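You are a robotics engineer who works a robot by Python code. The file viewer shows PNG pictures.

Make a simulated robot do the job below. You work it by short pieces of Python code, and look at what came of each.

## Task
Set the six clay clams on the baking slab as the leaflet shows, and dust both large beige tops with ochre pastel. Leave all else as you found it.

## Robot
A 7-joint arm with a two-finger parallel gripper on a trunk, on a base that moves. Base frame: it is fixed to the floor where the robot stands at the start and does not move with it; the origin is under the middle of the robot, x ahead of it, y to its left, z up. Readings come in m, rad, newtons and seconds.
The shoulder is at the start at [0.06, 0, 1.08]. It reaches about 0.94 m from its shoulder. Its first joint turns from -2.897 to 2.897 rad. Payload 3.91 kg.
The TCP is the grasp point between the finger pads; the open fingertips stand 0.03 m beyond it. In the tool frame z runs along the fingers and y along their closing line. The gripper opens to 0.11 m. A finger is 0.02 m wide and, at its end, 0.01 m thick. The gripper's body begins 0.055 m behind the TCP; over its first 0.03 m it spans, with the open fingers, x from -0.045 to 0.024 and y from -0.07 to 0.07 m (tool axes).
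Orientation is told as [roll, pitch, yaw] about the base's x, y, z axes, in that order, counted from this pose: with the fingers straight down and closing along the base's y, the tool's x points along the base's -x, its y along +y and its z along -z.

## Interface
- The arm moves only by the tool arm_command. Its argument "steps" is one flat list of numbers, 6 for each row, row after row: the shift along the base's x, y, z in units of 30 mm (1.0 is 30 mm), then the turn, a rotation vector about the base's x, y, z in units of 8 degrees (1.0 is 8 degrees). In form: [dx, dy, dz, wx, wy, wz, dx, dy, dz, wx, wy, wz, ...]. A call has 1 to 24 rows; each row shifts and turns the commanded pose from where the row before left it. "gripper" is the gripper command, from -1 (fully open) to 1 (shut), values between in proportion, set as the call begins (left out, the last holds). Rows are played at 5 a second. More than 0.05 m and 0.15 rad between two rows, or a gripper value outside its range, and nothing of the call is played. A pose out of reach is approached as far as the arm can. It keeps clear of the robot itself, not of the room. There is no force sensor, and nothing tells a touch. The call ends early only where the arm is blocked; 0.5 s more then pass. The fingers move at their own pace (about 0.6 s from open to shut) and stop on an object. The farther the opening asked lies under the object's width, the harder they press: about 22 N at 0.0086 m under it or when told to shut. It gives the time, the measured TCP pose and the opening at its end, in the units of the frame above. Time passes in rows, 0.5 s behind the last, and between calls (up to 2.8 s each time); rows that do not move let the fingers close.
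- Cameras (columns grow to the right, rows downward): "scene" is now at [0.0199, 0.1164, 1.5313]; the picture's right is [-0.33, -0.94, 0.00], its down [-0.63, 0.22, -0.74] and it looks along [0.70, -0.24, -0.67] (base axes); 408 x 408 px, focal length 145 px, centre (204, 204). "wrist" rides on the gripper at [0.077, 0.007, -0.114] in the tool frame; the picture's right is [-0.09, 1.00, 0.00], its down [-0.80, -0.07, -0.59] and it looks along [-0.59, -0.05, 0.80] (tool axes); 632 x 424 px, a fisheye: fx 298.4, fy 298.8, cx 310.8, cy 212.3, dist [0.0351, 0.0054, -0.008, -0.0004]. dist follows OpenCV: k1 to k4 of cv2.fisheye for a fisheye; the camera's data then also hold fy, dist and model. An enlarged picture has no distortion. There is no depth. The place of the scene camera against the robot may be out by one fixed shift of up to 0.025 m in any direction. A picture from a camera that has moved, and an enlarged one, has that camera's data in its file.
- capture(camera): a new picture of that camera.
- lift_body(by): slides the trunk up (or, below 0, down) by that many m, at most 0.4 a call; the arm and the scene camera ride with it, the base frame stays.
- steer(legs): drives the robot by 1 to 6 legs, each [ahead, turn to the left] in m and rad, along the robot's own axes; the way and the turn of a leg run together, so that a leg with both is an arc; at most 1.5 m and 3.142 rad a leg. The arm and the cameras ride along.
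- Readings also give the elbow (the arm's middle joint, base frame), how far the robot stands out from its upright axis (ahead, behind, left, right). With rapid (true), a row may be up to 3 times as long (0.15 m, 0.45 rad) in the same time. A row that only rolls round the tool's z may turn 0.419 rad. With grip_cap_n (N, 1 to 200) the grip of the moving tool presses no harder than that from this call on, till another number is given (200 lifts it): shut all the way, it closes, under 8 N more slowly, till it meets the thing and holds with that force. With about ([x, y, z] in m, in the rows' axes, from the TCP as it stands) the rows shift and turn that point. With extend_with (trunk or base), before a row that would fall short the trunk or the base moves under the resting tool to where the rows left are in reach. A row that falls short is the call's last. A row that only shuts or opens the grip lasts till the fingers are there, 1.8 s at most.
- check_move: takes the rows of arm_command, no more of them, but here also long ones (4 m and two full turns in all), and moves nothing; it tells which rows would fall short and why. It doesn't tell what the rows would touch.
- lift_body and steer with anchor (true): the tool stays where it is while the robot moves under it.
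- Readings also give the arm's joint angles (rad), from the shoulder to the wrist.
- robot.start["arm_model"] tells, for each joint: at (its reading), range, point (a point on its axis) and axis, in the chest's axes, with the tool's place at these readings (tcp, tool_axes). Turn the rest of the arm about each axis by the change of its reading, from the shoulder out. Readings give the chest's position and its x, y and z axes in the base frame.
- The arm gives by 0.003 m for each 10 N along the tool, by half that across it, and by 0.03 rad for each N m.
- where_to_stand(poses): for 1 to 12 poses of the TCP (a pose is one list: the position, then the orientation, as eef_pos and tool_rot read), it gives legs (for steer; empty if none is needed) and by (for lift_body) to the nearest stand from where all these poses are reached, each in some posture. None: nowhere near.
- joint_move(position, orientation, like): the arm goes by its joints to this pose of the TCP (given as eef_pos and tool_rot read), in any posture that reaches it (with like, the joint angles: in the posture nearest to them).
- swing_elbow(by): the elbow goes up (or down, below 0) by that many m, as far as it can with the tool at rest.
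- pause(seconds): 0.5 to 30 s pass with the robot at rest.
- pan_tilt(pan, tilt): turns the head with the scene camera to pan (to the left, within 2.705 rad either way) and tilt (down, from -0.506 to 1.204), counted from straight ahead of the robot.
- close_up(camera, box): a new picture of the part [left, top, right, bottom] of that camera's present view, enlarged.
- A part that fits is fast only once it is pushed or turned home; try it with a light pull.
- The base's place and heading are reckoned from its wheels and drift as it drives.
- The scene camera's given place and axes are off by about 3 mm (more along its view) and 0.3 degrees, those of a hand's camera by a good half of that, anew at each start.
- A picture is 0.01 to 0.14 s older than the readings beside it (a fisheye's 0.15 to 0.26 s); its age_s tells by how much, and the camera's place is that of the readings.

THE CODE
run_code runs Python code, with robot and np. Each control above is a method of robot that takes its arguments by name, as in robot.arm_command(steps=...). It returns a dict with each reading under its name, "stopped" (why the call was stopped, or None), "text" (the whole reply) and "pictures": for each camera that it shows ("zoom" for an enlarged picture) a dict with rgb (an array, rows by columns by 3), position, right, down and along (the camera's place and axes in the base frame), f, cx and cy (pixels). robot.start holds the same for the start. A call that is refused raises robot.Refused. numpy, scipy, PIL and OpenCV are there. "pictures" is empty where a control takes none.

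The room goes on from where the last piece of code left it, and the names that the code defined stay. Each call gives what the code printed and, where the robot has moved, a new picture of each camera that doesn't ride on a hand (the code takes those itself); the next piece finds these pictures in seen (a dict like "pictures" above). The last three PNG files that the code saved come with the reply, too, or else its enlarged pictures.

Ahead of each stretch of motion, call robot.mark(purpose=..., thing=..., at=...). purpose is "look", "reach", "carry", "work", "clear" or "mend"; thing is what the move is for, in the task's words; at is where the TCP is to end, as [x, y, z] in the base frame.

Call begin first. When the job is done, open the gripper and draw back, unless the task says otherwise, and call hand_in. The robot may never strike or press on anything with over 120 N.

Request:
begin()

```text
The code runs in /workdir/runs/start0.
t: 0.0
eef_pos: [0.2214, -0.2532, 1.0564]
tool_rot: [0.0, 0.001, -0.001]
grip_width: 0.1102
joint angles: [0.182, -0.099, -0.782, 2.354, -0.093, 0.86, -0.901]
elbow: [0.0431, -0.022, 1.4596]
trunk travel left (down, up): [-0.525, 0.085]
robot x, y, heading: [-0.0011, -0.0015, -0.002]
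stands out: [0.28, 0.25, 0.258, 0.324]
chest position: [0.0001, -0.0006, 1.0793]
chest axes: [[1.0, 0.0, 0.0], [0.0, 1.0, 0.0], [0.0, 0.0, 1.0]]
head pan, tilt: [-0.335, 0.735]
at 0 s; pictures: scene
```

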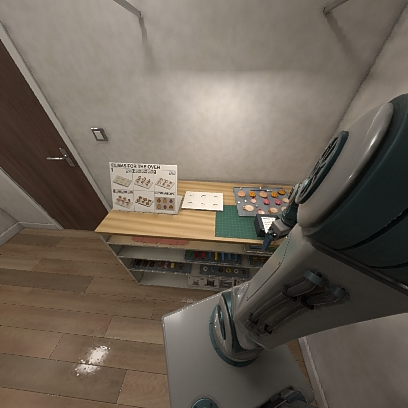

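```python
from PIL import Image
print(robot.start.keys())
for k,v in robot.start.items():
    if k not in('pictures','text'): print(k,v)
p=robot.start['pictures']['scene']
print({k:v for k,v in p.items() if k!='rgb'})
r=robot.close_up(camera='scene',box=[105,150,185,230])
print(r['text'])
Image.fromarray(r['pictures']['zoom']['rgb']).save('a.png')
r=robot.close_up(camera='scene',box=[175,170,255,250])
Image.fromarray(r['pictures']['zoom']['rgb']).save('b.png')
r=robot.close_up(camera='scene',box=[225,170,305,250])
Image.fromarray(r['pictures']['zoom']['rgb']).save('c.png')
```

```text
dict_keys(['stopped', 'text', 't', 'eef_pos', 'tool_rot', 'grip_width', 'joint angles', 'elbow', 'trunk travel left (down, up)', 'robot x, y, heading', 'stands out', 'chest position', 'chest axes', 'head pan, tilt', 'pictures', 'arm_model'])
stopped None
t 0.0
eef_pos [0.2214, -0.2532, 1.0564]
tool_rot [0.0, 0.001, -0.001]
grip_width 0.1102
joint angles [0.182, -0.099, -0.782, 2.354, -0.093, 0.86, -0.901]
elbow [0.0431, -0.022, 1.4596]
trunk travel left (down, up) [-0.525, 0.085]
robot x, y, heading [-0.0011, -0.0015, -0.002]
stands out [0.28, 0.25, 0.258, 0.324]
chest position [0.0001, -0.0006, 1.0793]
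chest axes [[1.0, 0.0, 0.0], [0.0, 1.0, 0.0], [0.0, 0.0, 1.0]]
head pan, tilt [-0.335, 0.735]
arm_model {'at': [0.18169, -0.09896, -0.78156, 2.35393, -0.09233, 0.8601, -0.90024], 'range': [[-2.86234, 2.86234], [-1.46608, 2.05949], [-2.56563, 2.56563], [0.03491, 2.56563], [-2.86234, 2.86234], [-2.00713, 2.00713], [-3.00197, 3.00197]], 'point': [[0.06, 0.0, -0.1599], [0.06, 0.0, 0.0001], [0.0489, 0.002, 0.1135], [0.0445, -0.0242, 0.3809], [0.1098, -0.1122, 0.3363], [0.2218, -0.2535, 0.1811], [0.2218, -0.2536, 0.1111]], 'axis': [[0.0, 0.0, -1.0], [0.1806, 0.9835, 0.0], [-0.0972, 0.0179, 0.9951], [0.8177, 0.5715, 0.0696], [0.4707, -0.594, -0.6524], [0.7836, 0.6213, -0.0003], [-0.0002, -0.0002, -1.0]], 'slides': [False, False, False, False, False, False, False], 'tcp': [0.2218, -0.2536, -0.0239], 'tool_axes': [[-1.0, 0.0001, 0.0002], [0.0001, 1.0, -0.0002], [-0.0002, -0.0002, -1.0]]}
{'position': array([0.0199, 0.1164, 1.5313]), 'right': array([-0.3287, -0.9444,  0.    ]), 'down': array([-0.6337,  0.2206, -0.7415]), 'along': array([ 0.7003, -0.2438, -0.671 ]), 'f': 145.3, 'cx': 204.0, 'cy': 204.0, 'age_s': 0.028}
5.10 times; it has an f, cx and cy of its own
at 0 s; pictures: a.png, b.png, c.png
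```

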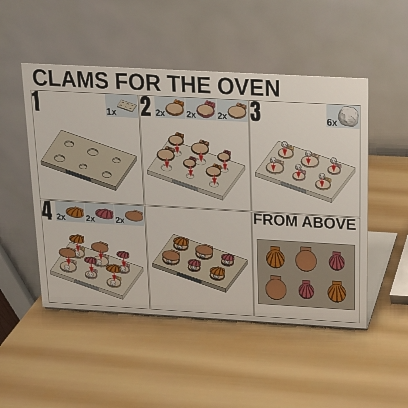

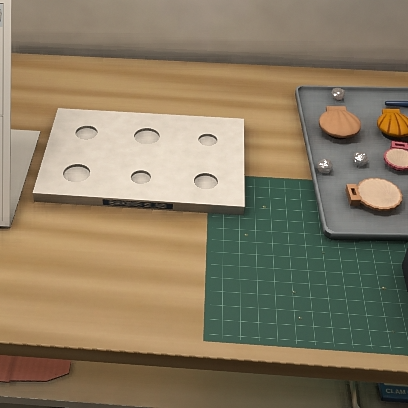

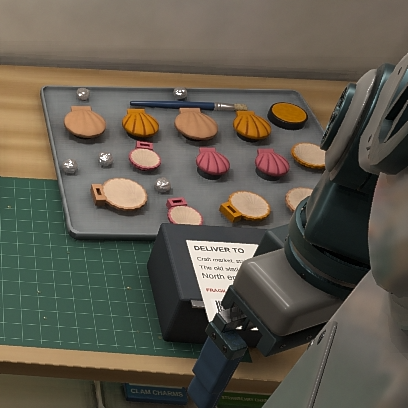

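```python
def zoom(box,name,cam='scene',scale=2):
    r=robot.close_up(camera=cam,box=box)
    z=r['pictures']['zoom']
    im=Image.fromarray(z['rgb'])
    if scale!=1: im=im.resize((im.width*scale,im.height*scale),Image.LANCZOS)
    im.save(name)
    return z
z=zoom([109,164,149,204],'a.png')
z=zoom([142,166,182,206],'b.png')
z=zoom([110,182,146,218],'c.png')
print(z['rgb'].shape)
```

```text
(408, 408, 3)
at 0 s; pictures: a.png, b.png, c.png
```

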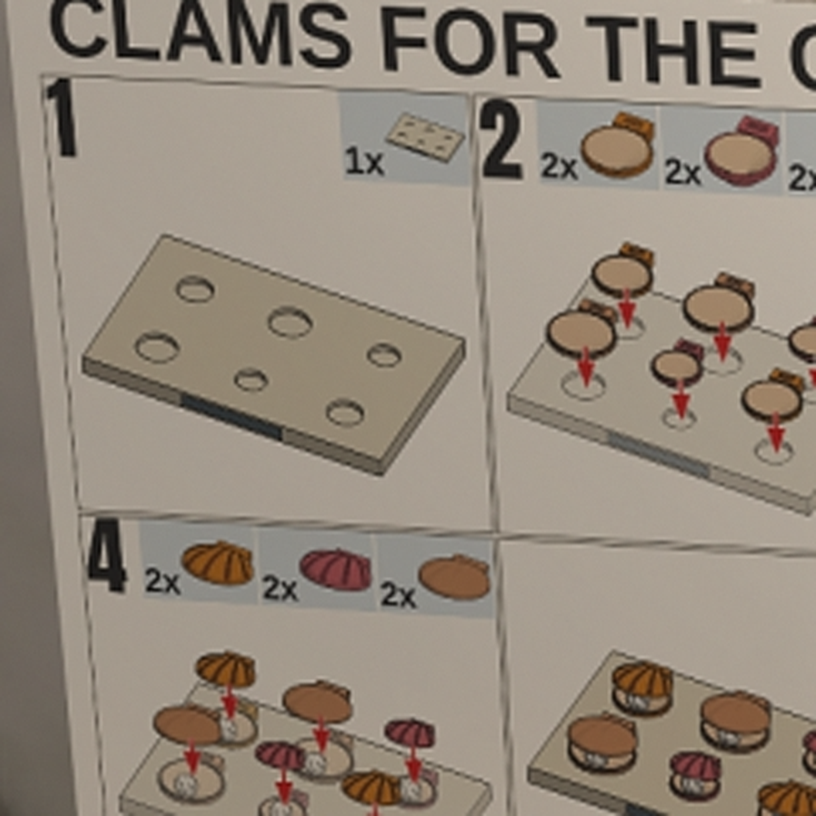

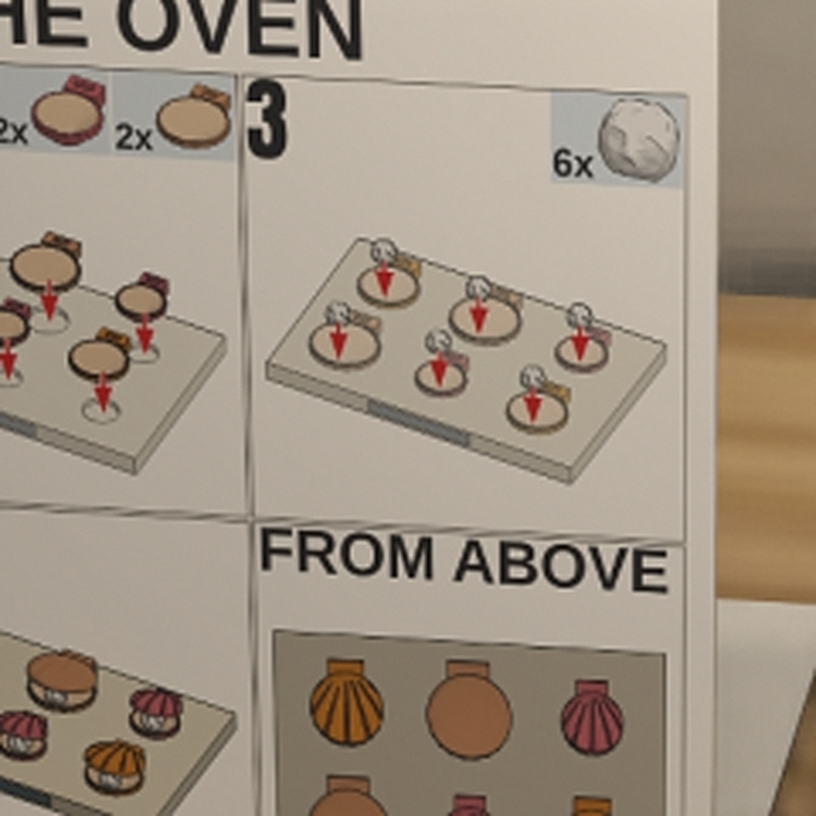

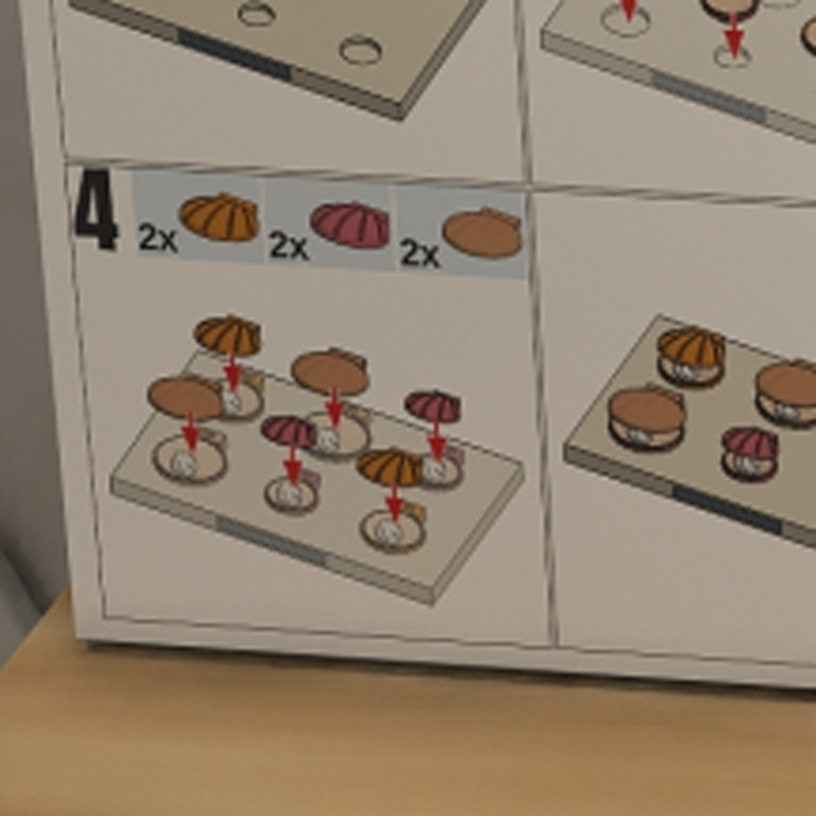

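```python
z=zoom([130,185,180,218],'a.png')
print(z['rgb'].shape)
z=zoom([228,180,268,220],'b.png')
z=zoom([255,180,295,220],'c.png')
```

```text
(408, 408, 3)
at 0 s; pictures: a.png, b.png, c.png
```

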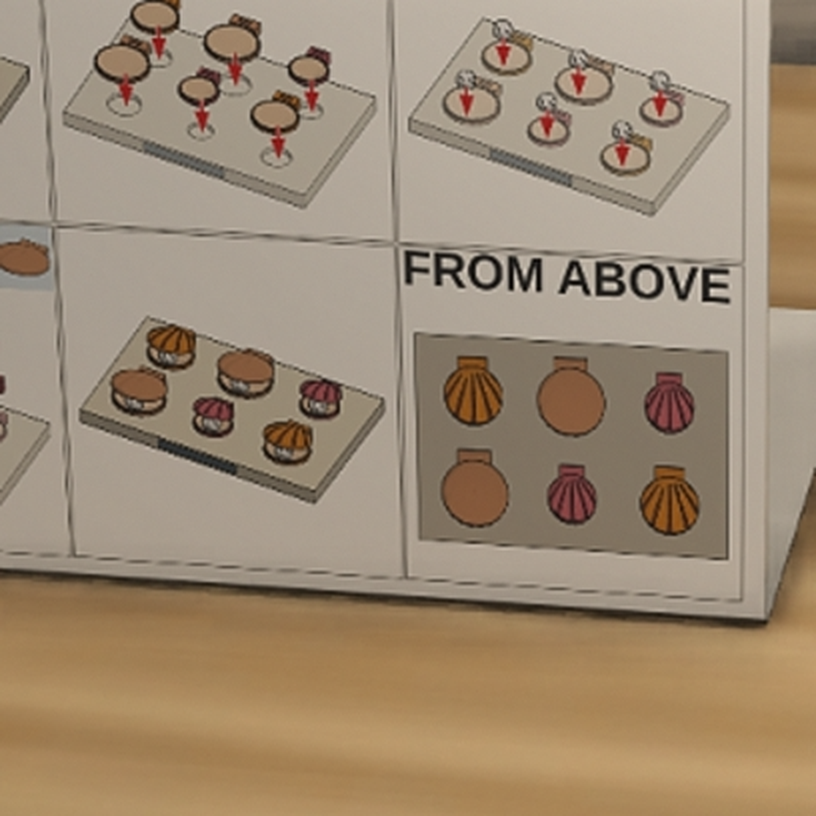

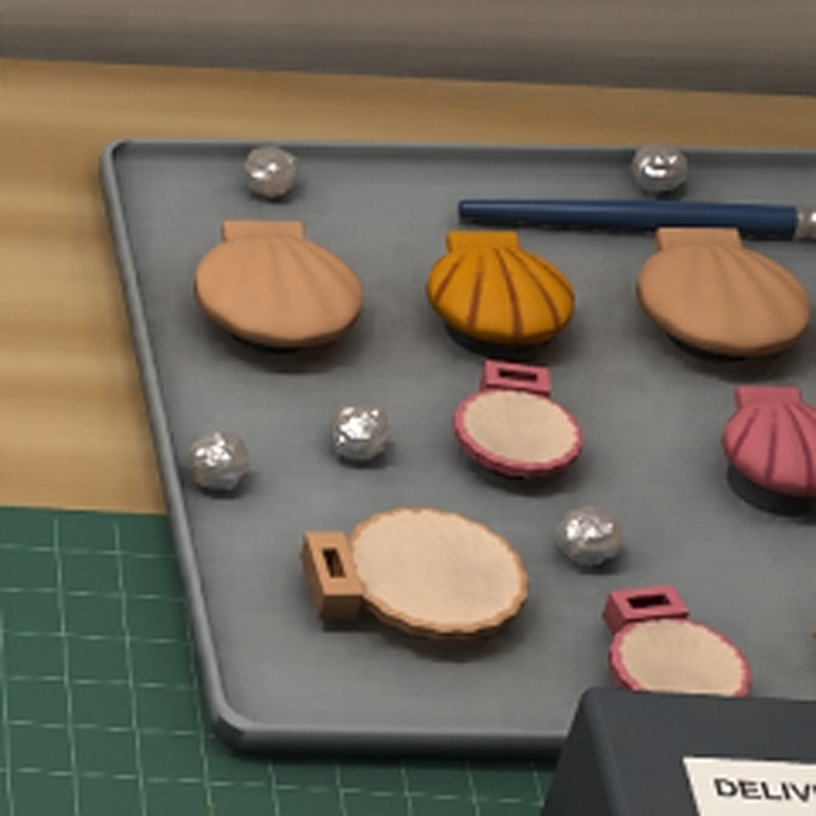

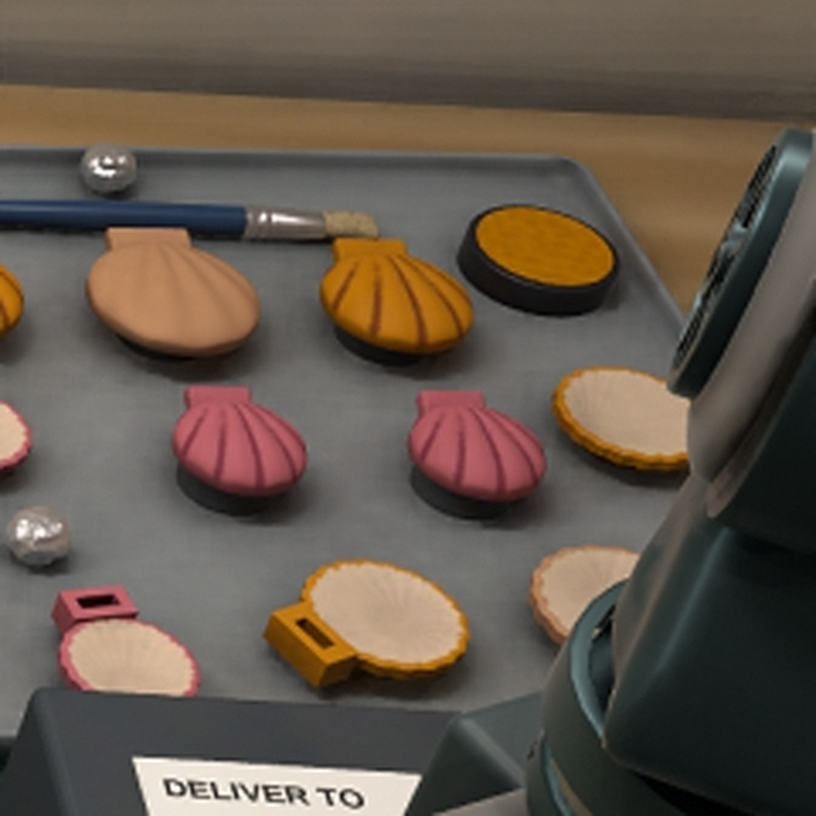

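```python
r=robot.capture(camera='wrist')
w0=r['pictures']['wrist']
print({k:v for k,v in w0.items() if k!='rgb'})
Image.fromarray(w0['rgb']).resize((1264,848),Image.LANCZOS).save('a.png')
s0=robot.capture(camera='scene')['pictures']['scene']
Image.fromarray(s0['rgb']).resize((1224,1224),Image.LANCZOS).save('b.png')
```

```text
{'position': array([ 0.1451, -0.2479,  1.1703]), 'right': array([0.0902, 0.9959, 0.001 ]), 'down': array([ 0.8005, -0.0731,  0.5948]), 'along': array([ 0.5925, -0.0528, -0.8038]), 'f': 298.4, 'cx': 310.8, 'cy': 212.3, 'fy': 298.8, 'dist': array([ 0.0351,  0.0054, -0.008 , -0.0004]), 'model': 'fisheye', 'age_s': 0.206}
at 0 s; pictures: a.png, b.png
```

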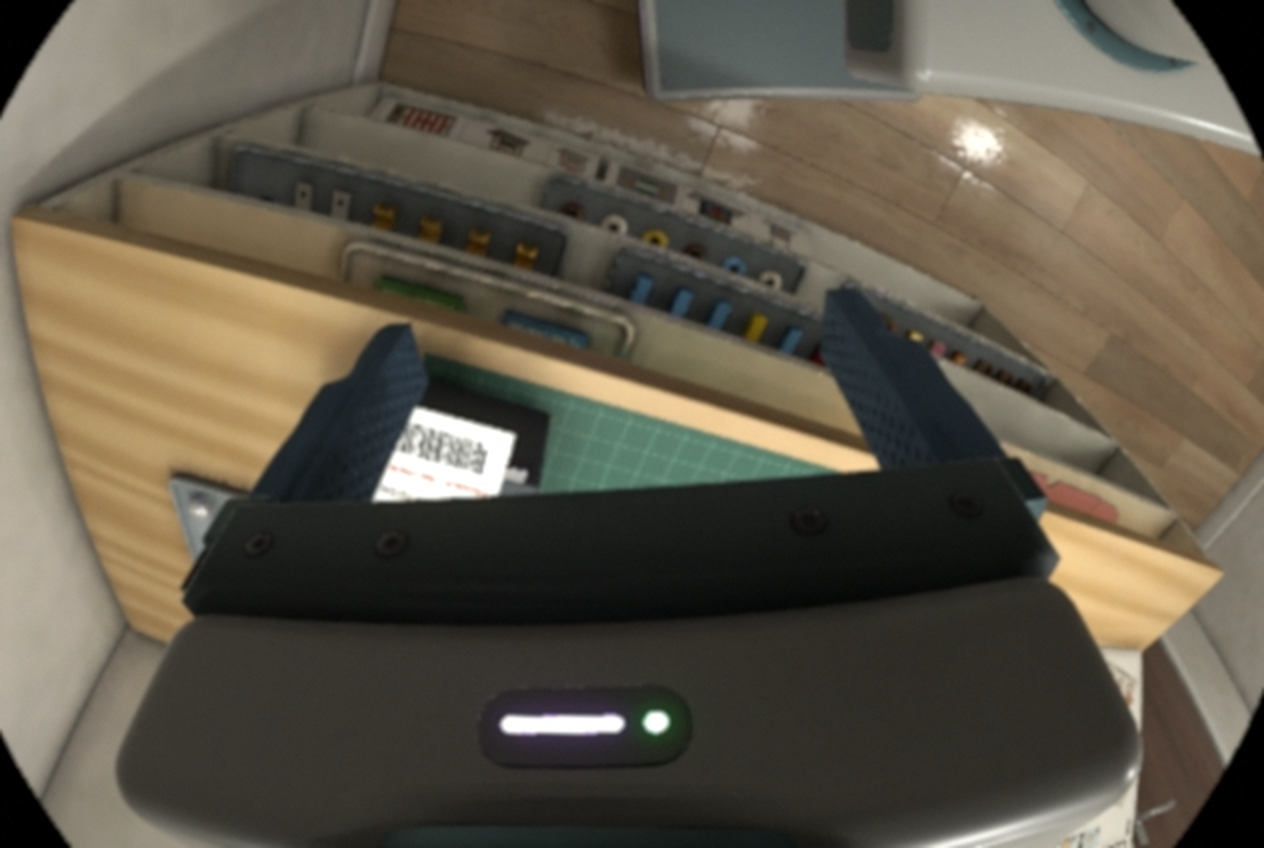

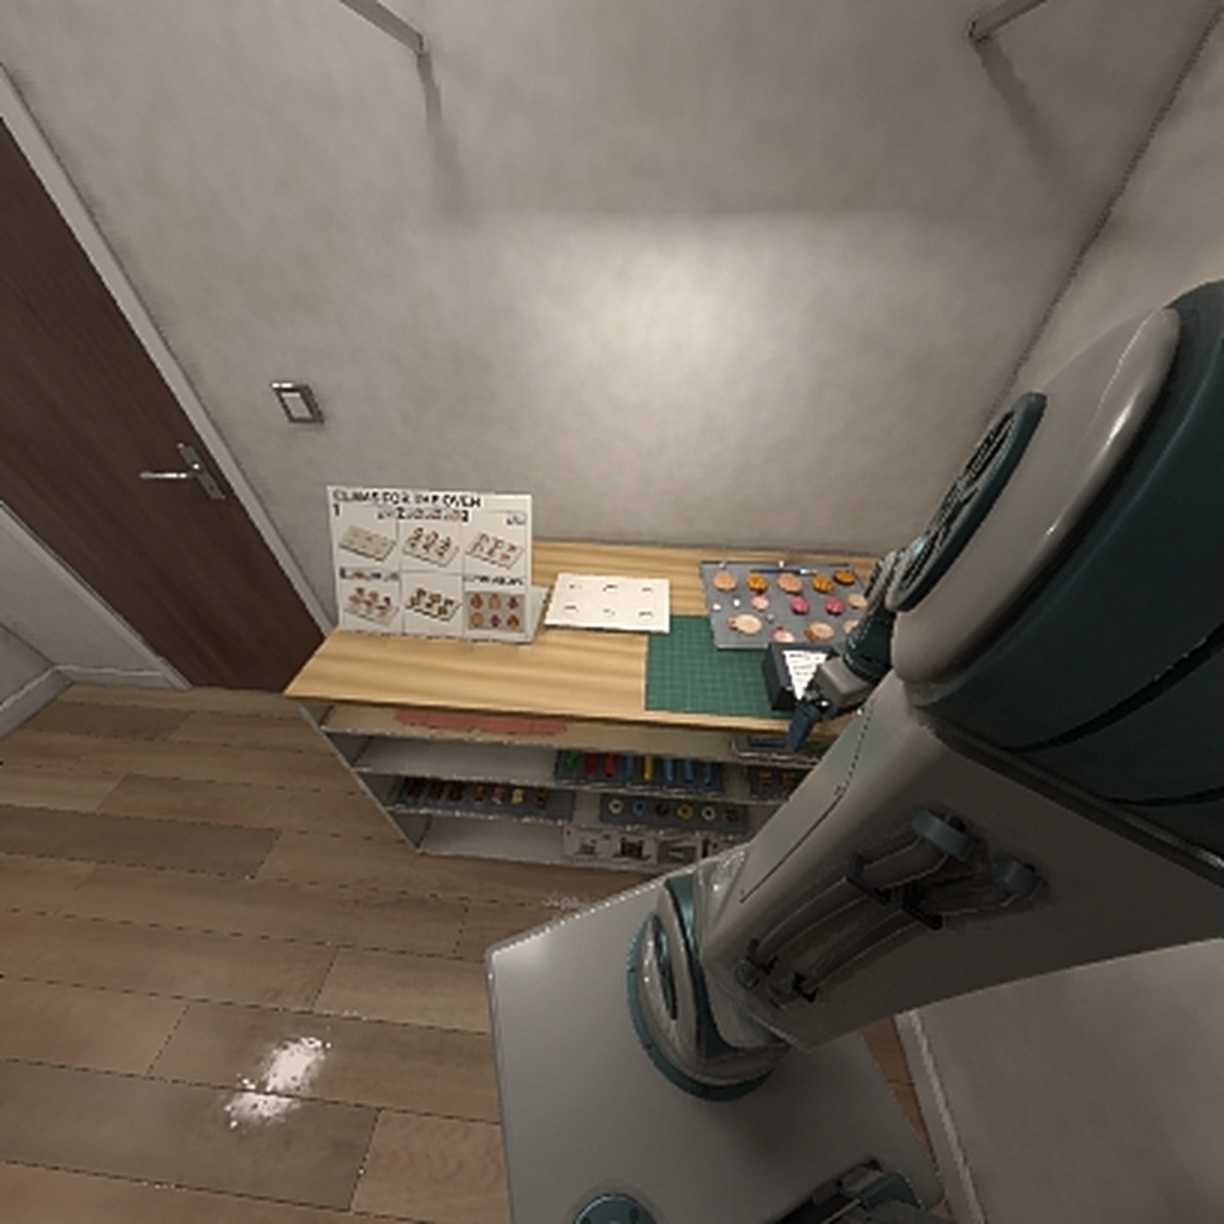

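```python
import cv2
from scipy.spatial.transform import Rotation as Rot
def ray(c,u,v):
    if c.get('model')=='fisheye':
        K=np.array([[c['f'],0,c['cx']],[0,c['fy'],c['cy']],[0,0,1]])
        xd=(u-c['cx'])/c['f']; yd=(v-c['cy'])/c['fy']
        td=np.hypot(xd,yd); k=c['dist']; t=td
        for _ in range(20):
            t=td/(1+k[0]*t**2+k[1]*t**4+k[2]*t**6+k[3]*t**8)
        s=np.sin(t)/td if td>1e-9 else 1
        d=xd*s*np.array(c['right'])+yd*s*np.array(c['down'])+np.cos(t)*np.array(c['along'])
    else:
        d=(u-c['cx'])/c['f']*np.array(c['right'])+(v-c['cy'])/c.get('fy',c['f'])*np.array(c['down'])+np.array(c['along'])
    return np.array(c['position']),d/np.linalg.norm(d)
def proj(c,P):
    P=np.asarray(P,float); q=P-np.array(c['position'])
    x=q@np.array(c['right']); y=q@np.array(c['down']); z=q@np.array(c['along'])
    if c.get('model')=='fisheye':
        r=np.hypot(x,y); t=np.arctan2(r,z); k=c['dist']
        td=t*(1+k[0]*t**2+k[1]*t**4+k[2]*t**6+k[3]*t**8)
        s=td/np.maximum(r,1e-9)
        return np.stack([c['cx']+c['f']*x*s,c['cy']+c['fy']*y*s],-1)
    return np.stack([c['cx']+c['f']*x/z,c['cy']+c.get('fy',c['f'])*y/z],-1)
def onz(c,u,v,z):
    o,d=ray(c,u,v); return o+d*(z-o[2])/d[2]
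def tri(*rays):
    A=np.zeros((3,3));b=np.zeros(3)
    for o,d in rays:
        M=np.eye(3)-np.outer(d,d);A+=M;b+=M@o
    P=np.linalg.solve(A,b)
    return P,[float(np.linalg.norm(np.cross(P-o,d))) for o,d in rays]
np.set_printoptions(precision=4,suppress=True)
print(tri(ray(s0,285/3,693/3),ray(w0,1222/2,573/2)))
z=zoom([85,205,145,265],'a.png'); za=z
print({k:v for k,v in z.items() if k!='rgb'})
z=zoom([205,200,275,270],'b.png'); zb=z
z=zoom([150,140,330,270],'c.png',cam='wrist',scale=2); zc=z
print({k:v for k,v in z.items() if k!='rgb'}, z['rgb'].shape)
```

```text
(array([0.7114, 0.5394, 0.8545]), [0.0017497897112192262, 0.001749789711219283])
{'position': array([0.0199, 0.1164, 1.5313]), 'right': array([-0.3287, -0.9444,  0.    ]), 'down': array([-0.6337,  0.2206, -0.7415]), 'along': array([ 0.7003, -0.2438, -0.671 ]), 'f': 987.7, 'cx': 809.2, 'cy': -6.8, 'age_s': 0.028}
{'position': array([ 0.1451, -0.2479,  1.1703]), 'right': array([0.0902, 0.9959, 0.001 ]), 'down': array([ 0.8005, -0.0731,  0.5948]), 'along': array([ 0.5925, -0.0528, -0.8038]), 'f': 946.2, 'cx': 569.7, 'cy': 342.2, 'age_s': 0.206} (632, 632, 3)
at 0 s; pictures: a.png, b.png, c.png
```

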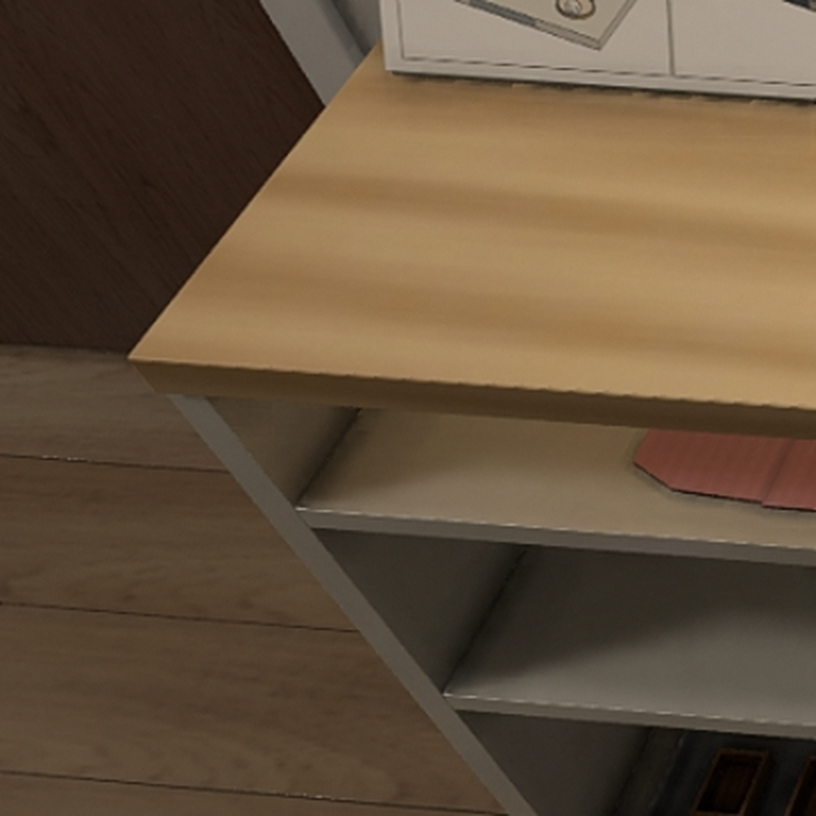

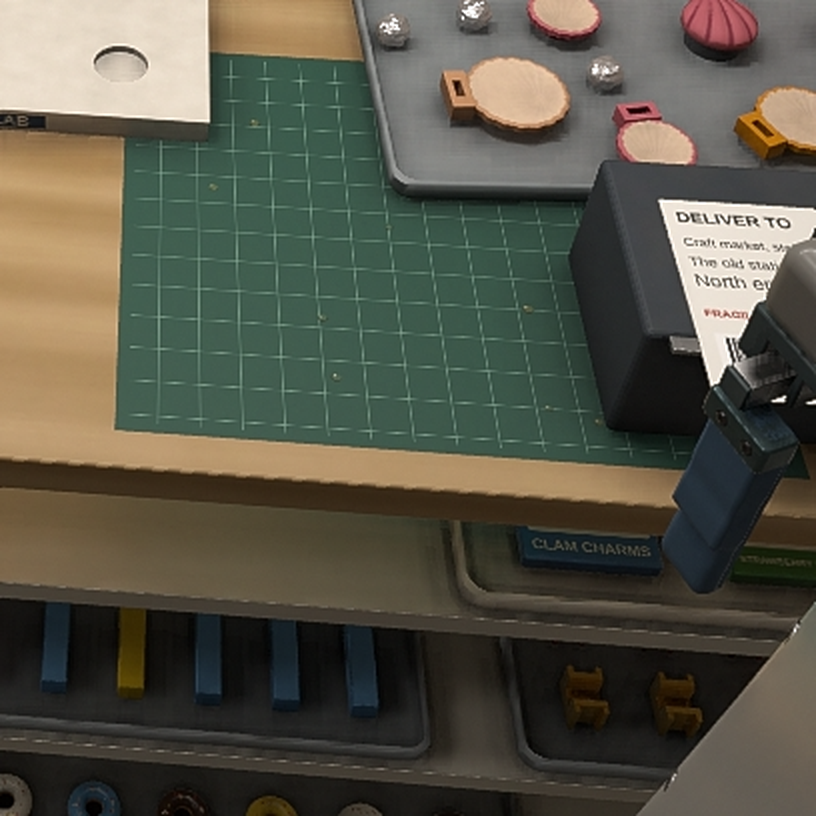

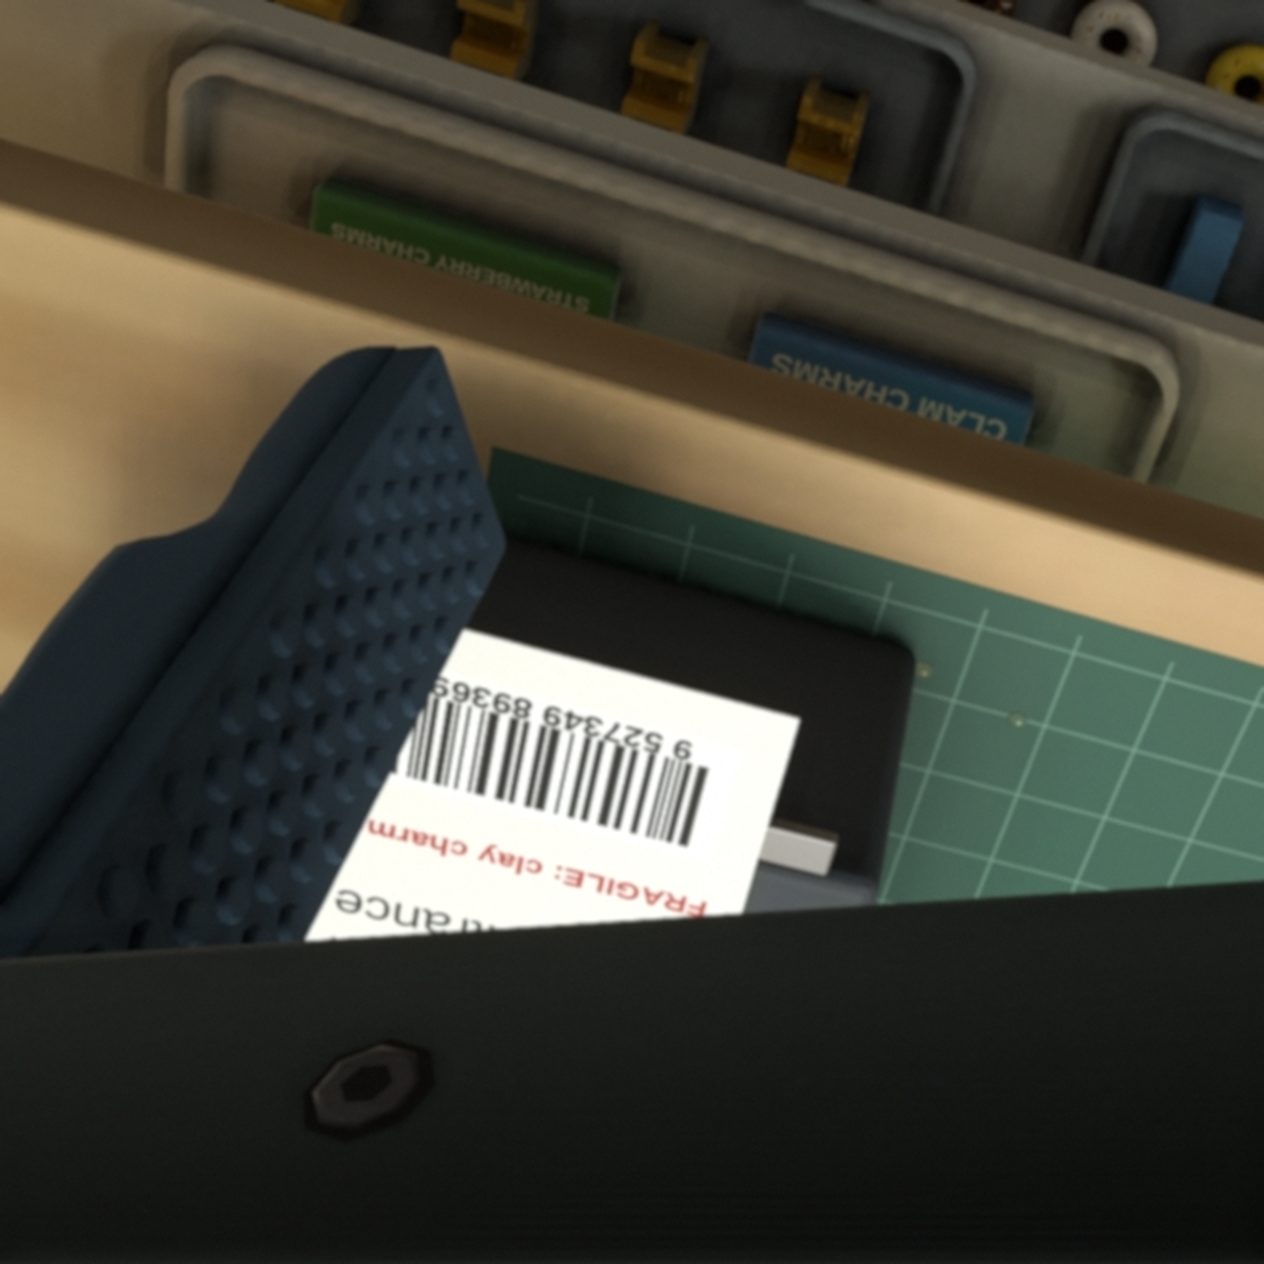

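```python
def R2(c,u,v,s=2): return ray(c,(u+.5)/s-.5,(v+.5)/s-.5)
print(tri(R2(zc,492,448),R2(zb,808,477)))
print(tri(R2(zc,1017,718),R2(zb,547,408)))
print(tri(R2(zc,924,670),R2(zb,598,422)))
print(tri(R2(za,128,358),ray(w0,1222/2,573/2)))
for zt in (0.84,0.855,0.87):
    def O(c,u,v,z=zt): 
        o,d=R2(c,u,v); return o+d*(z-o[2])/d[2]
    A=O(za,128,358);B=O(zb,0,461);C=O(zb,660,508)
    print(zt,A,B,C,np.arctan2(*(A-C)[[0,1]]))
    D=O(zc,0,205);E=O(zc,1263,577);print(D,E,np.arctan2(*(E-D)[[0,1]]))
    print('mat',O(zb,115,429),O(zb,808,477))
    print('slab',[onz(s0,u/3,v/3,zt+.015) for u,v in[(546,623),(668,628),(668,580),(558,574)]])
    print('tray',[onz(s0,u/3,v/3,zt+.01) for u,v in[(716,648),(700,562),(850,567)]])
```

```text
(array([ 0.314 , -0.3867,  0.8573]), [0.004088174251402106, 0.0040881742514020224])
(array([ 0.39  , -0.297 ,  0.8525]), [0.0037038489101236804, 0.0037038489101238314])
(array([ 0.3739, -0.3141,  0.8549]), [0.0035741212956465485, 0.0035741212956464253])
(array([0.7138, 0.5441, 0.8522]), [0.0008361842474564301, 0.0008361842474563483])
0.84 [0.7274 0.5519 0.84  ] [ 0.4605 -0.0426  0.84  ] [ 0.3347 -0.3256  0.84  ] 0.4208104081010932
[ 0.261  -0.4672  0.84  ] [ 0.363  -0.2415  0.84  ] 0.4247587555533259
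mat [ 0.4594 -0.1016  0.84  ] [ 0.3259 -0.4022  0.84  ]
slab [array([0.7397, 0.023 , 0.855 ]), array([ 0.6348, -0.2294,  0.855 ]), array([ 0.7928, -0.3019,  0.855 ]), array([ 0.908 , -0.0465,  0.855 ])]
tray [array([ 0.5498, -0.3031,  0.85  ]), array([ 0.8415, -0.4182,  0.85  ]), array([ 0.6918, -0.7801,  0.85  ])]
0.855 [0.7121 0.5424 0.855 ] [ 0.451  -0.0392  0.855 ] [ 0.3279 -0.316   0.855 ] 0.4208104081010931
[ 0.2557 -0.4572  0.855 ] [ 0.3532 -0.2418  0.855 ] 0.42475875555332576
mat [ 0.4498 -0.0969  0.855 ] [ 0.3193 -0.391   0.855 ]
slab [array([0.7237, 0.0251, 0.87  ]), array([ 0.6211, -0.2218,  0.87  ]), array([ 0.7756, -0.2926,  0.87  ]), array([ 0.8883, -0.0429,  0.87  ])]
tray [array([ 0.5382, -0.2939,  0.865 ]), array([ 0.8234, -0.4064,  0.865 ]), array([ 0.677 , -0.7604,  0.865 ])]
0.87 [0.6967 0.533  0.87  ] [ 0.4414 -0.0357  0.87  ] [ 0.3211 -0.3064  0.87  ] 0.42081040810109305
[ 0.2505 -0.4473  0.87  ] [ 0.3433 -0.2421  0.87  ] 0.42475875555332604
mat [ 0.4403 -0.0922  0.87  ] [ 0.3127 -0.3797  0.87  ]
slab [array([0.7078, 0.0272, 0.885 ]), array([ 0.6075, -0.2141,  0.885 ]), array([ 0.7585, -0.2833,  0.885 ]), array([ 0.8686, -0.0393,  0.885 ])]
tray [array([ 0.5265, -0.2847,  0.88  ]), array([ 0.8053, -0.3946,  0.88  ]), array([ 0.6622, -0.7406,  0.88  ])]
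at 0 s; pictures: none, as the robot has not moved
```

```python
TH=-0.422
U=np.array([np.cos(TH),np.sin(TH),0]);V=np.array([-np.sin(TH),np.cos(TH),0]);Z=np.array([0,0,1.])
def uv(P): return np.array([P@U,P@V,P[2]])
def O(c,u,v,z,s=2):
    o,d=R2(c,u,v,s); return o+d*(z-o[2])/d[2]
zt1=zoom([228,180,268,220],'a.png'); zt2=zoom([255,180,295,220],'b.png'); zs=zoom([180,180,228,228],'c.png')
for n,c,u,v,z in [('ball1',zt1,271,172,.865),('ball2',zt1,659,168,.865),('ball3',zt1,219,461,.865),('ball4',zt1,359,433,.865),('ball5',zt1,589,536,.865),
  ('topB1',zt1,279,290,.88),('topO1',zt1,501,292,.88),('topB2',zt1,722,297,.88),('topO2',zt2,396,303,.88),('topP1',zt2,240,450,.88),('topP2',zt2,477,455,.88),
  ('botP1',zt1,518,430,.87),('botB1',zt1,438,570,.87),('botP2',zt1,680,665,.87),('botO1',zt2,385,618,.87),('botO2',zt2,630,415,.87),('botB2',zt2,615,605,.87),
  ('pastel',zt2,545,246,.868),('brushend',zt1,460,210,.862),('brushtip',zt2,378,225,.862)]:
    print(n,uv(O(c,u,v,z)))
print('wall',uv(O(zt1,400,72,.853)))
print('chest corner',[onz(s0,490/3,955/3,z) for z in(.3,.85,.9)])
print('base corner',[onz(w0,650/2,95/2,z) for z in(.1,.2,.3,.4)],[onz(w0,915/2,78/2,z) for z in(.8,.85,.9)])
print('printer',uv(O(zb,612,430,.853)),[uv(O(zb,650,335,z)) for z in(.9,.92,.94)],[uv(O(zb,603,162,z)) for z in(.9,.92,.94)],uv(O(zb,570,262,.853)))
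```

```text
ball1 [ 0.9087 -0.0939  0.865 ]
ball2 [ 0.9242 -0.2414  0.865 ]
ball3 [ 0.7395 -0.0594  0.865 ]
ball4 [ 0.7583 -0.1084  0.865 ]
ball5 [ 0.7125 -0.1775  0.865 ]
topB1 [ 0.8163 -0.0848  0.88  ]
topO1 [ 0.822  -0.1629  0.88  ]
topB2 [ 0.8259 -0.2402  0.88  ]
topO2 [ 0.8293 -0.3183  0.88  ]
topP1 [ 0.7443 -0.2454  0.88  ]
topP2 [ 0.7486 -0.3232  0.88  ]
botP1 [ 0.7587 -0.1608  0.87  ]
botB1 [ 0.6862 -0.1238  0.87  ]
botP2 [ 0.6492 -0.1929  0.87  ]
botO1 [ 0.6776 -0.278   0.87  ]
botO2 [ 0.7864 -0.3881  0.87  ]
botB2 [ 0.69   -0.3527  0.87  ]
pastel [ 0.8843 -0.3898  0.868 ]
brushend [ 0.8947 -0.1632  0.862 ]
brushtip [ 0.9004 -0.3362  0.862 ]
wall [ 0.9994 -0.1566  0.853 ]
chest corner [array([0.3081, 0.3069, 0.3   ]), array([0.1794, 0.2218, 0.85  ]), array([0.1677, 0.2141, 0.9   ])]
base corner [array([ 0.2469, -0.2076,  0.1   ]), array([ 0.2374, -0.2114,  0.2   ]), array([ 0.2279, -0.2152,  0.3   ]), array([ 0.2184, -0.2189,  0.4   ])] [array([ 0.1701, -0.0681,  0.8   ]), array([ 0.1667, -0.0924,  0.85  ]), array([ 0.1633, -0.1167,  0.9   ])]
printer [ 0.4716 -0.1407  0.853 ] [array([ 0.4924, -0.1505,  0.9   ]), array([ 0.4759, -0.1422,  0.92  ]), array([ 0.4594, -0.1338,  0.94  ])] [array([ 0.6049, -0.149 ,  0.9   ]), array([ 0.5848, -0.1406,  0.92  ]), array([ 0.5647, -0.1323,  0.94  ])] [ 0.5766 -0.1382  0.853 ]
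at 0 s; pictures: a.png, b.png, c.png
```

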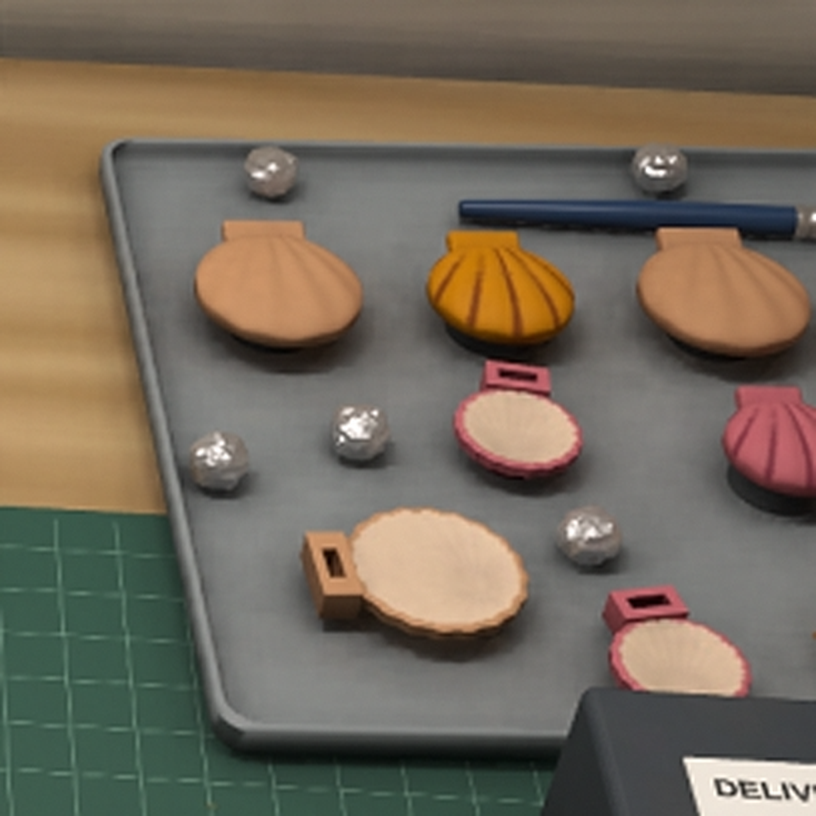

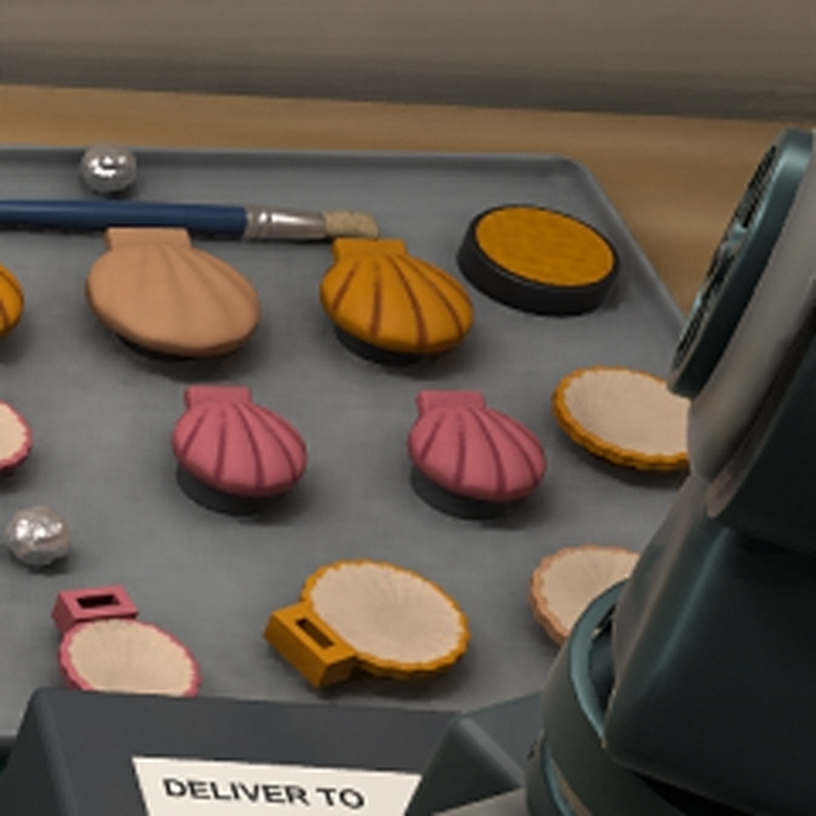

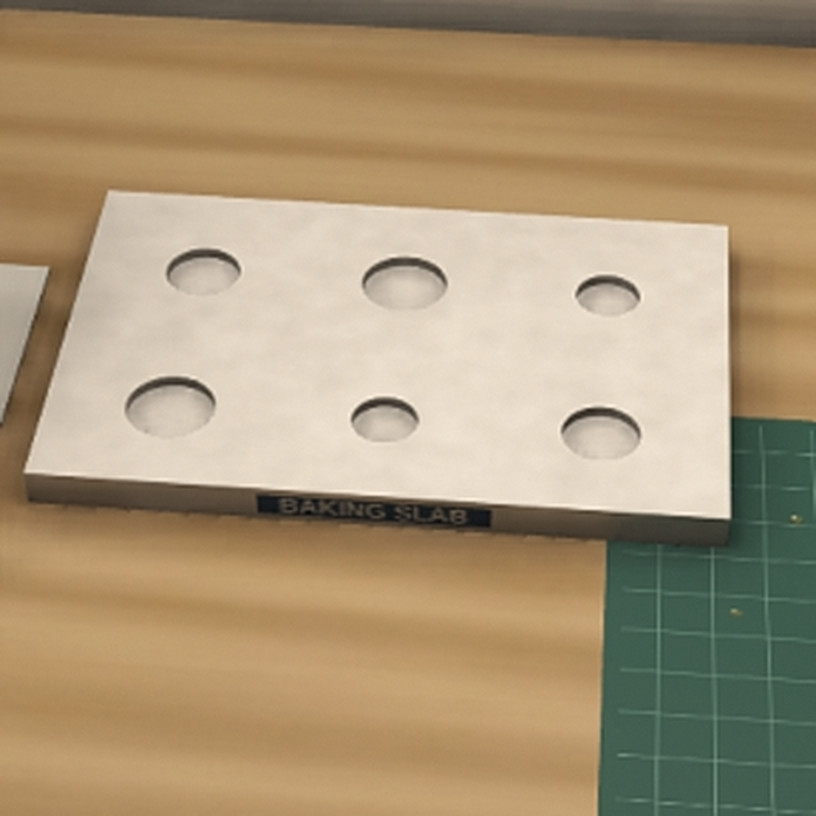

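```python
zd=zoom([290,0,490,130],'a.png',cam='wrist',scale=2)
ze=zoom([60,200,180,300],'b.png',cam='wrist',scale=1)
zf=zoom([130,250,250,330],'c.png',scale=2)
print(robot.where_to_stand(poses=[list(0.83*U-0.32*V+.9*Z)+[0,0,TH],list(0.79*U+0.27*V+.9*Z)+[0,0,TH],list(0.924*U-0.24*V+.89*Z)+[0,0,TH]]))
```

```text
{'stopped': None, 'text': 'legs: None\nby: None', 'legs': None, 'by': None, 'pictures': {}}
at 0 s; pictures: scene, a.png, b.png, c.png
```

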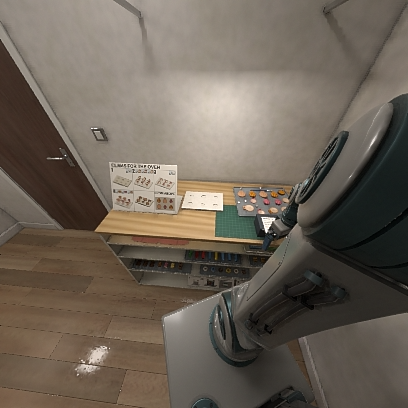

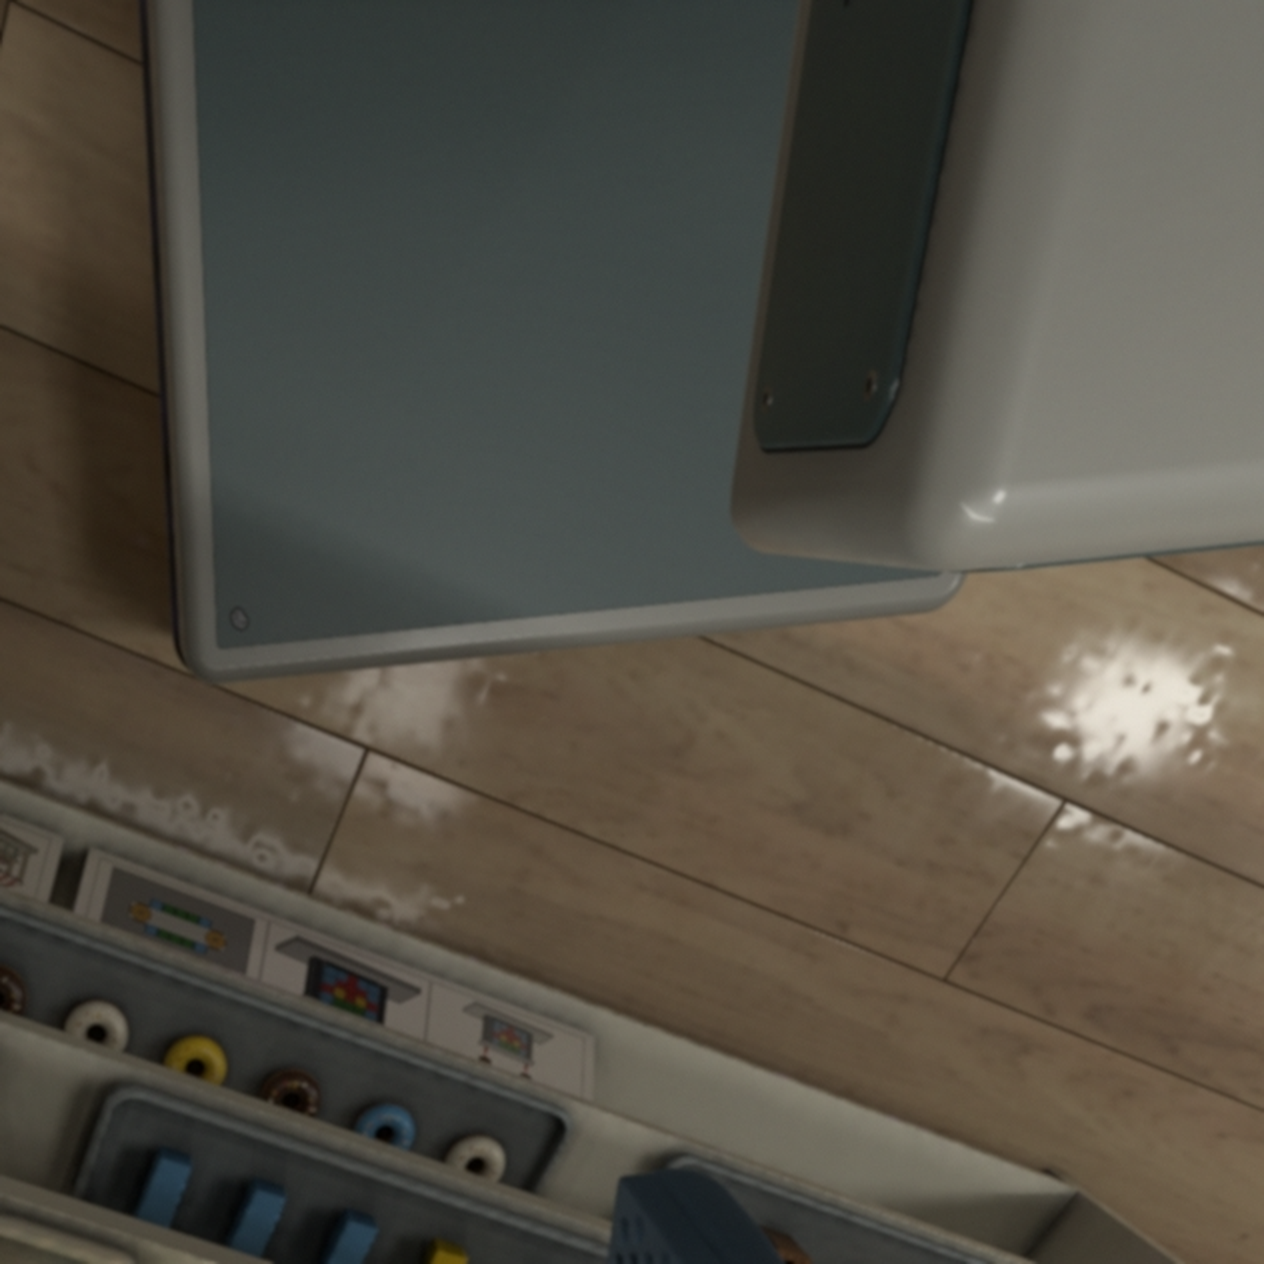

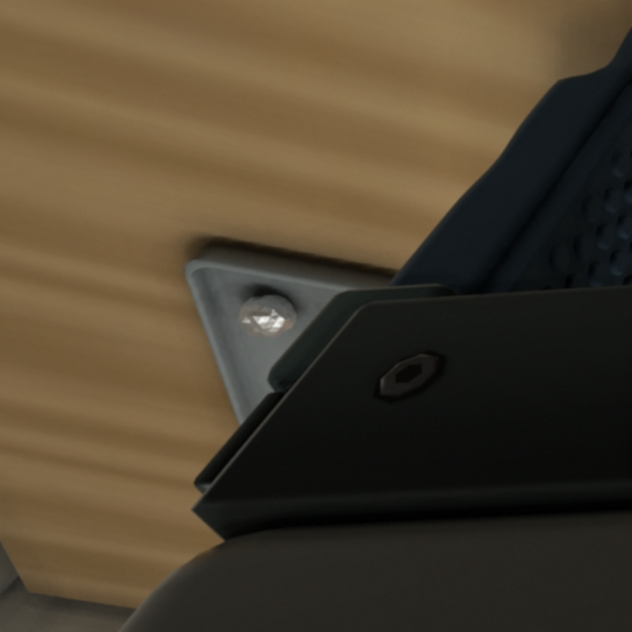

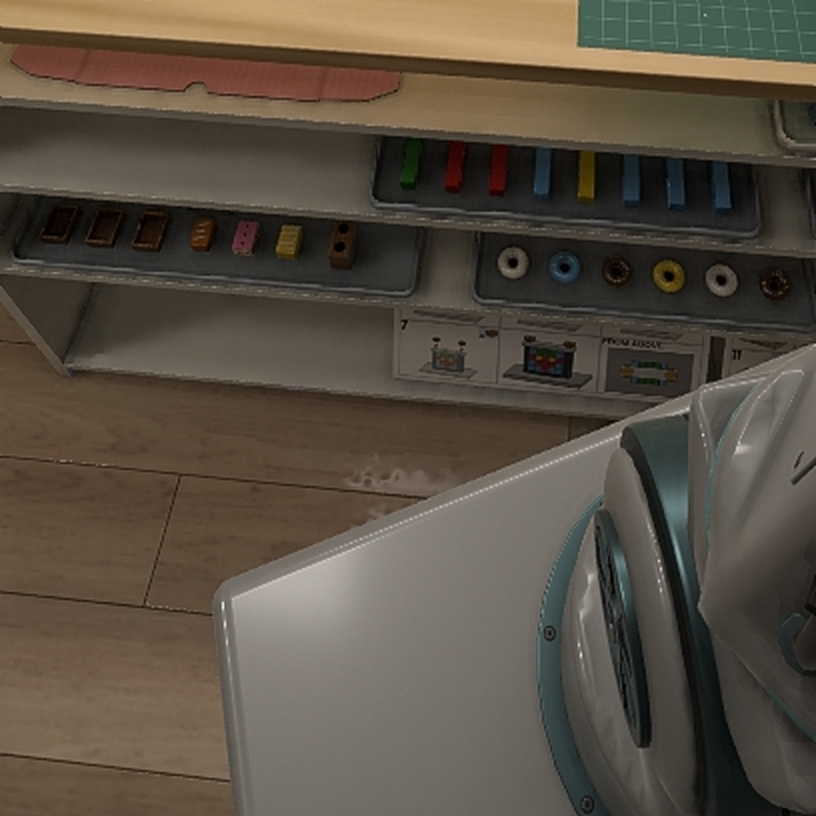

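```python
for z in (.1,.15,.2,.25,.3):
    print(z,O(zd,180,660,z),O(zd,215,682,z),O(zd,935,611,z),O(zd,962,580,z))
print('shelf bottom',[uv(O(zd,700,1043,z)) for z in(0,.05,.1)],uv(O(zf,68,376,0)))
print('ball6',uv(O(ze,267,315,.865,1)),'tray corner',uv(O(ze,187,265,.865,1)))
for P in [0.83*U-0.32*V+.9*Z,0.79*U+0.27*V+.9*Z,0.924*U-0.24*V+.89*Z]:
    print(robot.where_to_stand(poses=[list(P)+[0,0,TH]])['text'])
print(robot.where_to_stand(poses=[list(0.83*U-0.32*V+.9*Z)+[0,0,TH],list(0.79*U+0.27*V+.9*Z)+[0,0,TH]])['text'])
```

```text
0.1 [ 0.2465 -0.2135  0.1   ] [ 0.2611 -0.1912  0.1   ] [0.2634 0.2741 0.1   ] [0.2478 0.287  0.1   ]
0.15 [ 0.2418 -0.2151  0.15  ] [ 0.2557 -0.1938  0.15  ] [0.2579 0.2497 0.15  ] [0.243 0.262 0.15 ]
0.2 [ 0.237  -0.2167  0.2   ] [ 0.2503 -0.1965  0.2   ] [0.2524 0.2254 0.2   ] [0.2382 0.237  0.2   ]
0.25 [ 0.2323 -0.2183  0.25  ] [ 0.2449 -0.1991  0.25  ] [0.2469 0.201  0.25  ] [0.2334 0.2121 0.25  ]
0.3 [ 0.2276 -0.2199  0.3   ] [ 0.2394 -0.2018  0.3   ] [0.2413 0.1766 0.3   ] [0.2286 0.1871 0.3   ]
shelf bottom [array([0.4356, 0.4208, 0.    ]), array([0.4269, 0.3957, 0.05  ]), array([0.4183, 0.3706, 0.1   ])] [0.4312 0.779  0.    ]
ball6 [ 0.6508 -0.4074  0.865 ] tray corner [ 0.6284 -0.4351  0.865 ]
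legs: [[0.0, -1.571], [0.3, 0.0], [0.0, 1.309]]
by: 0.0
legs: [[0.0, 0.785], [0.3182, 0.0], [0.0, -1.047]]
by: 0.0
legs: None
by: None
legs: None
by: None
at 0 s; pictures: scene
```

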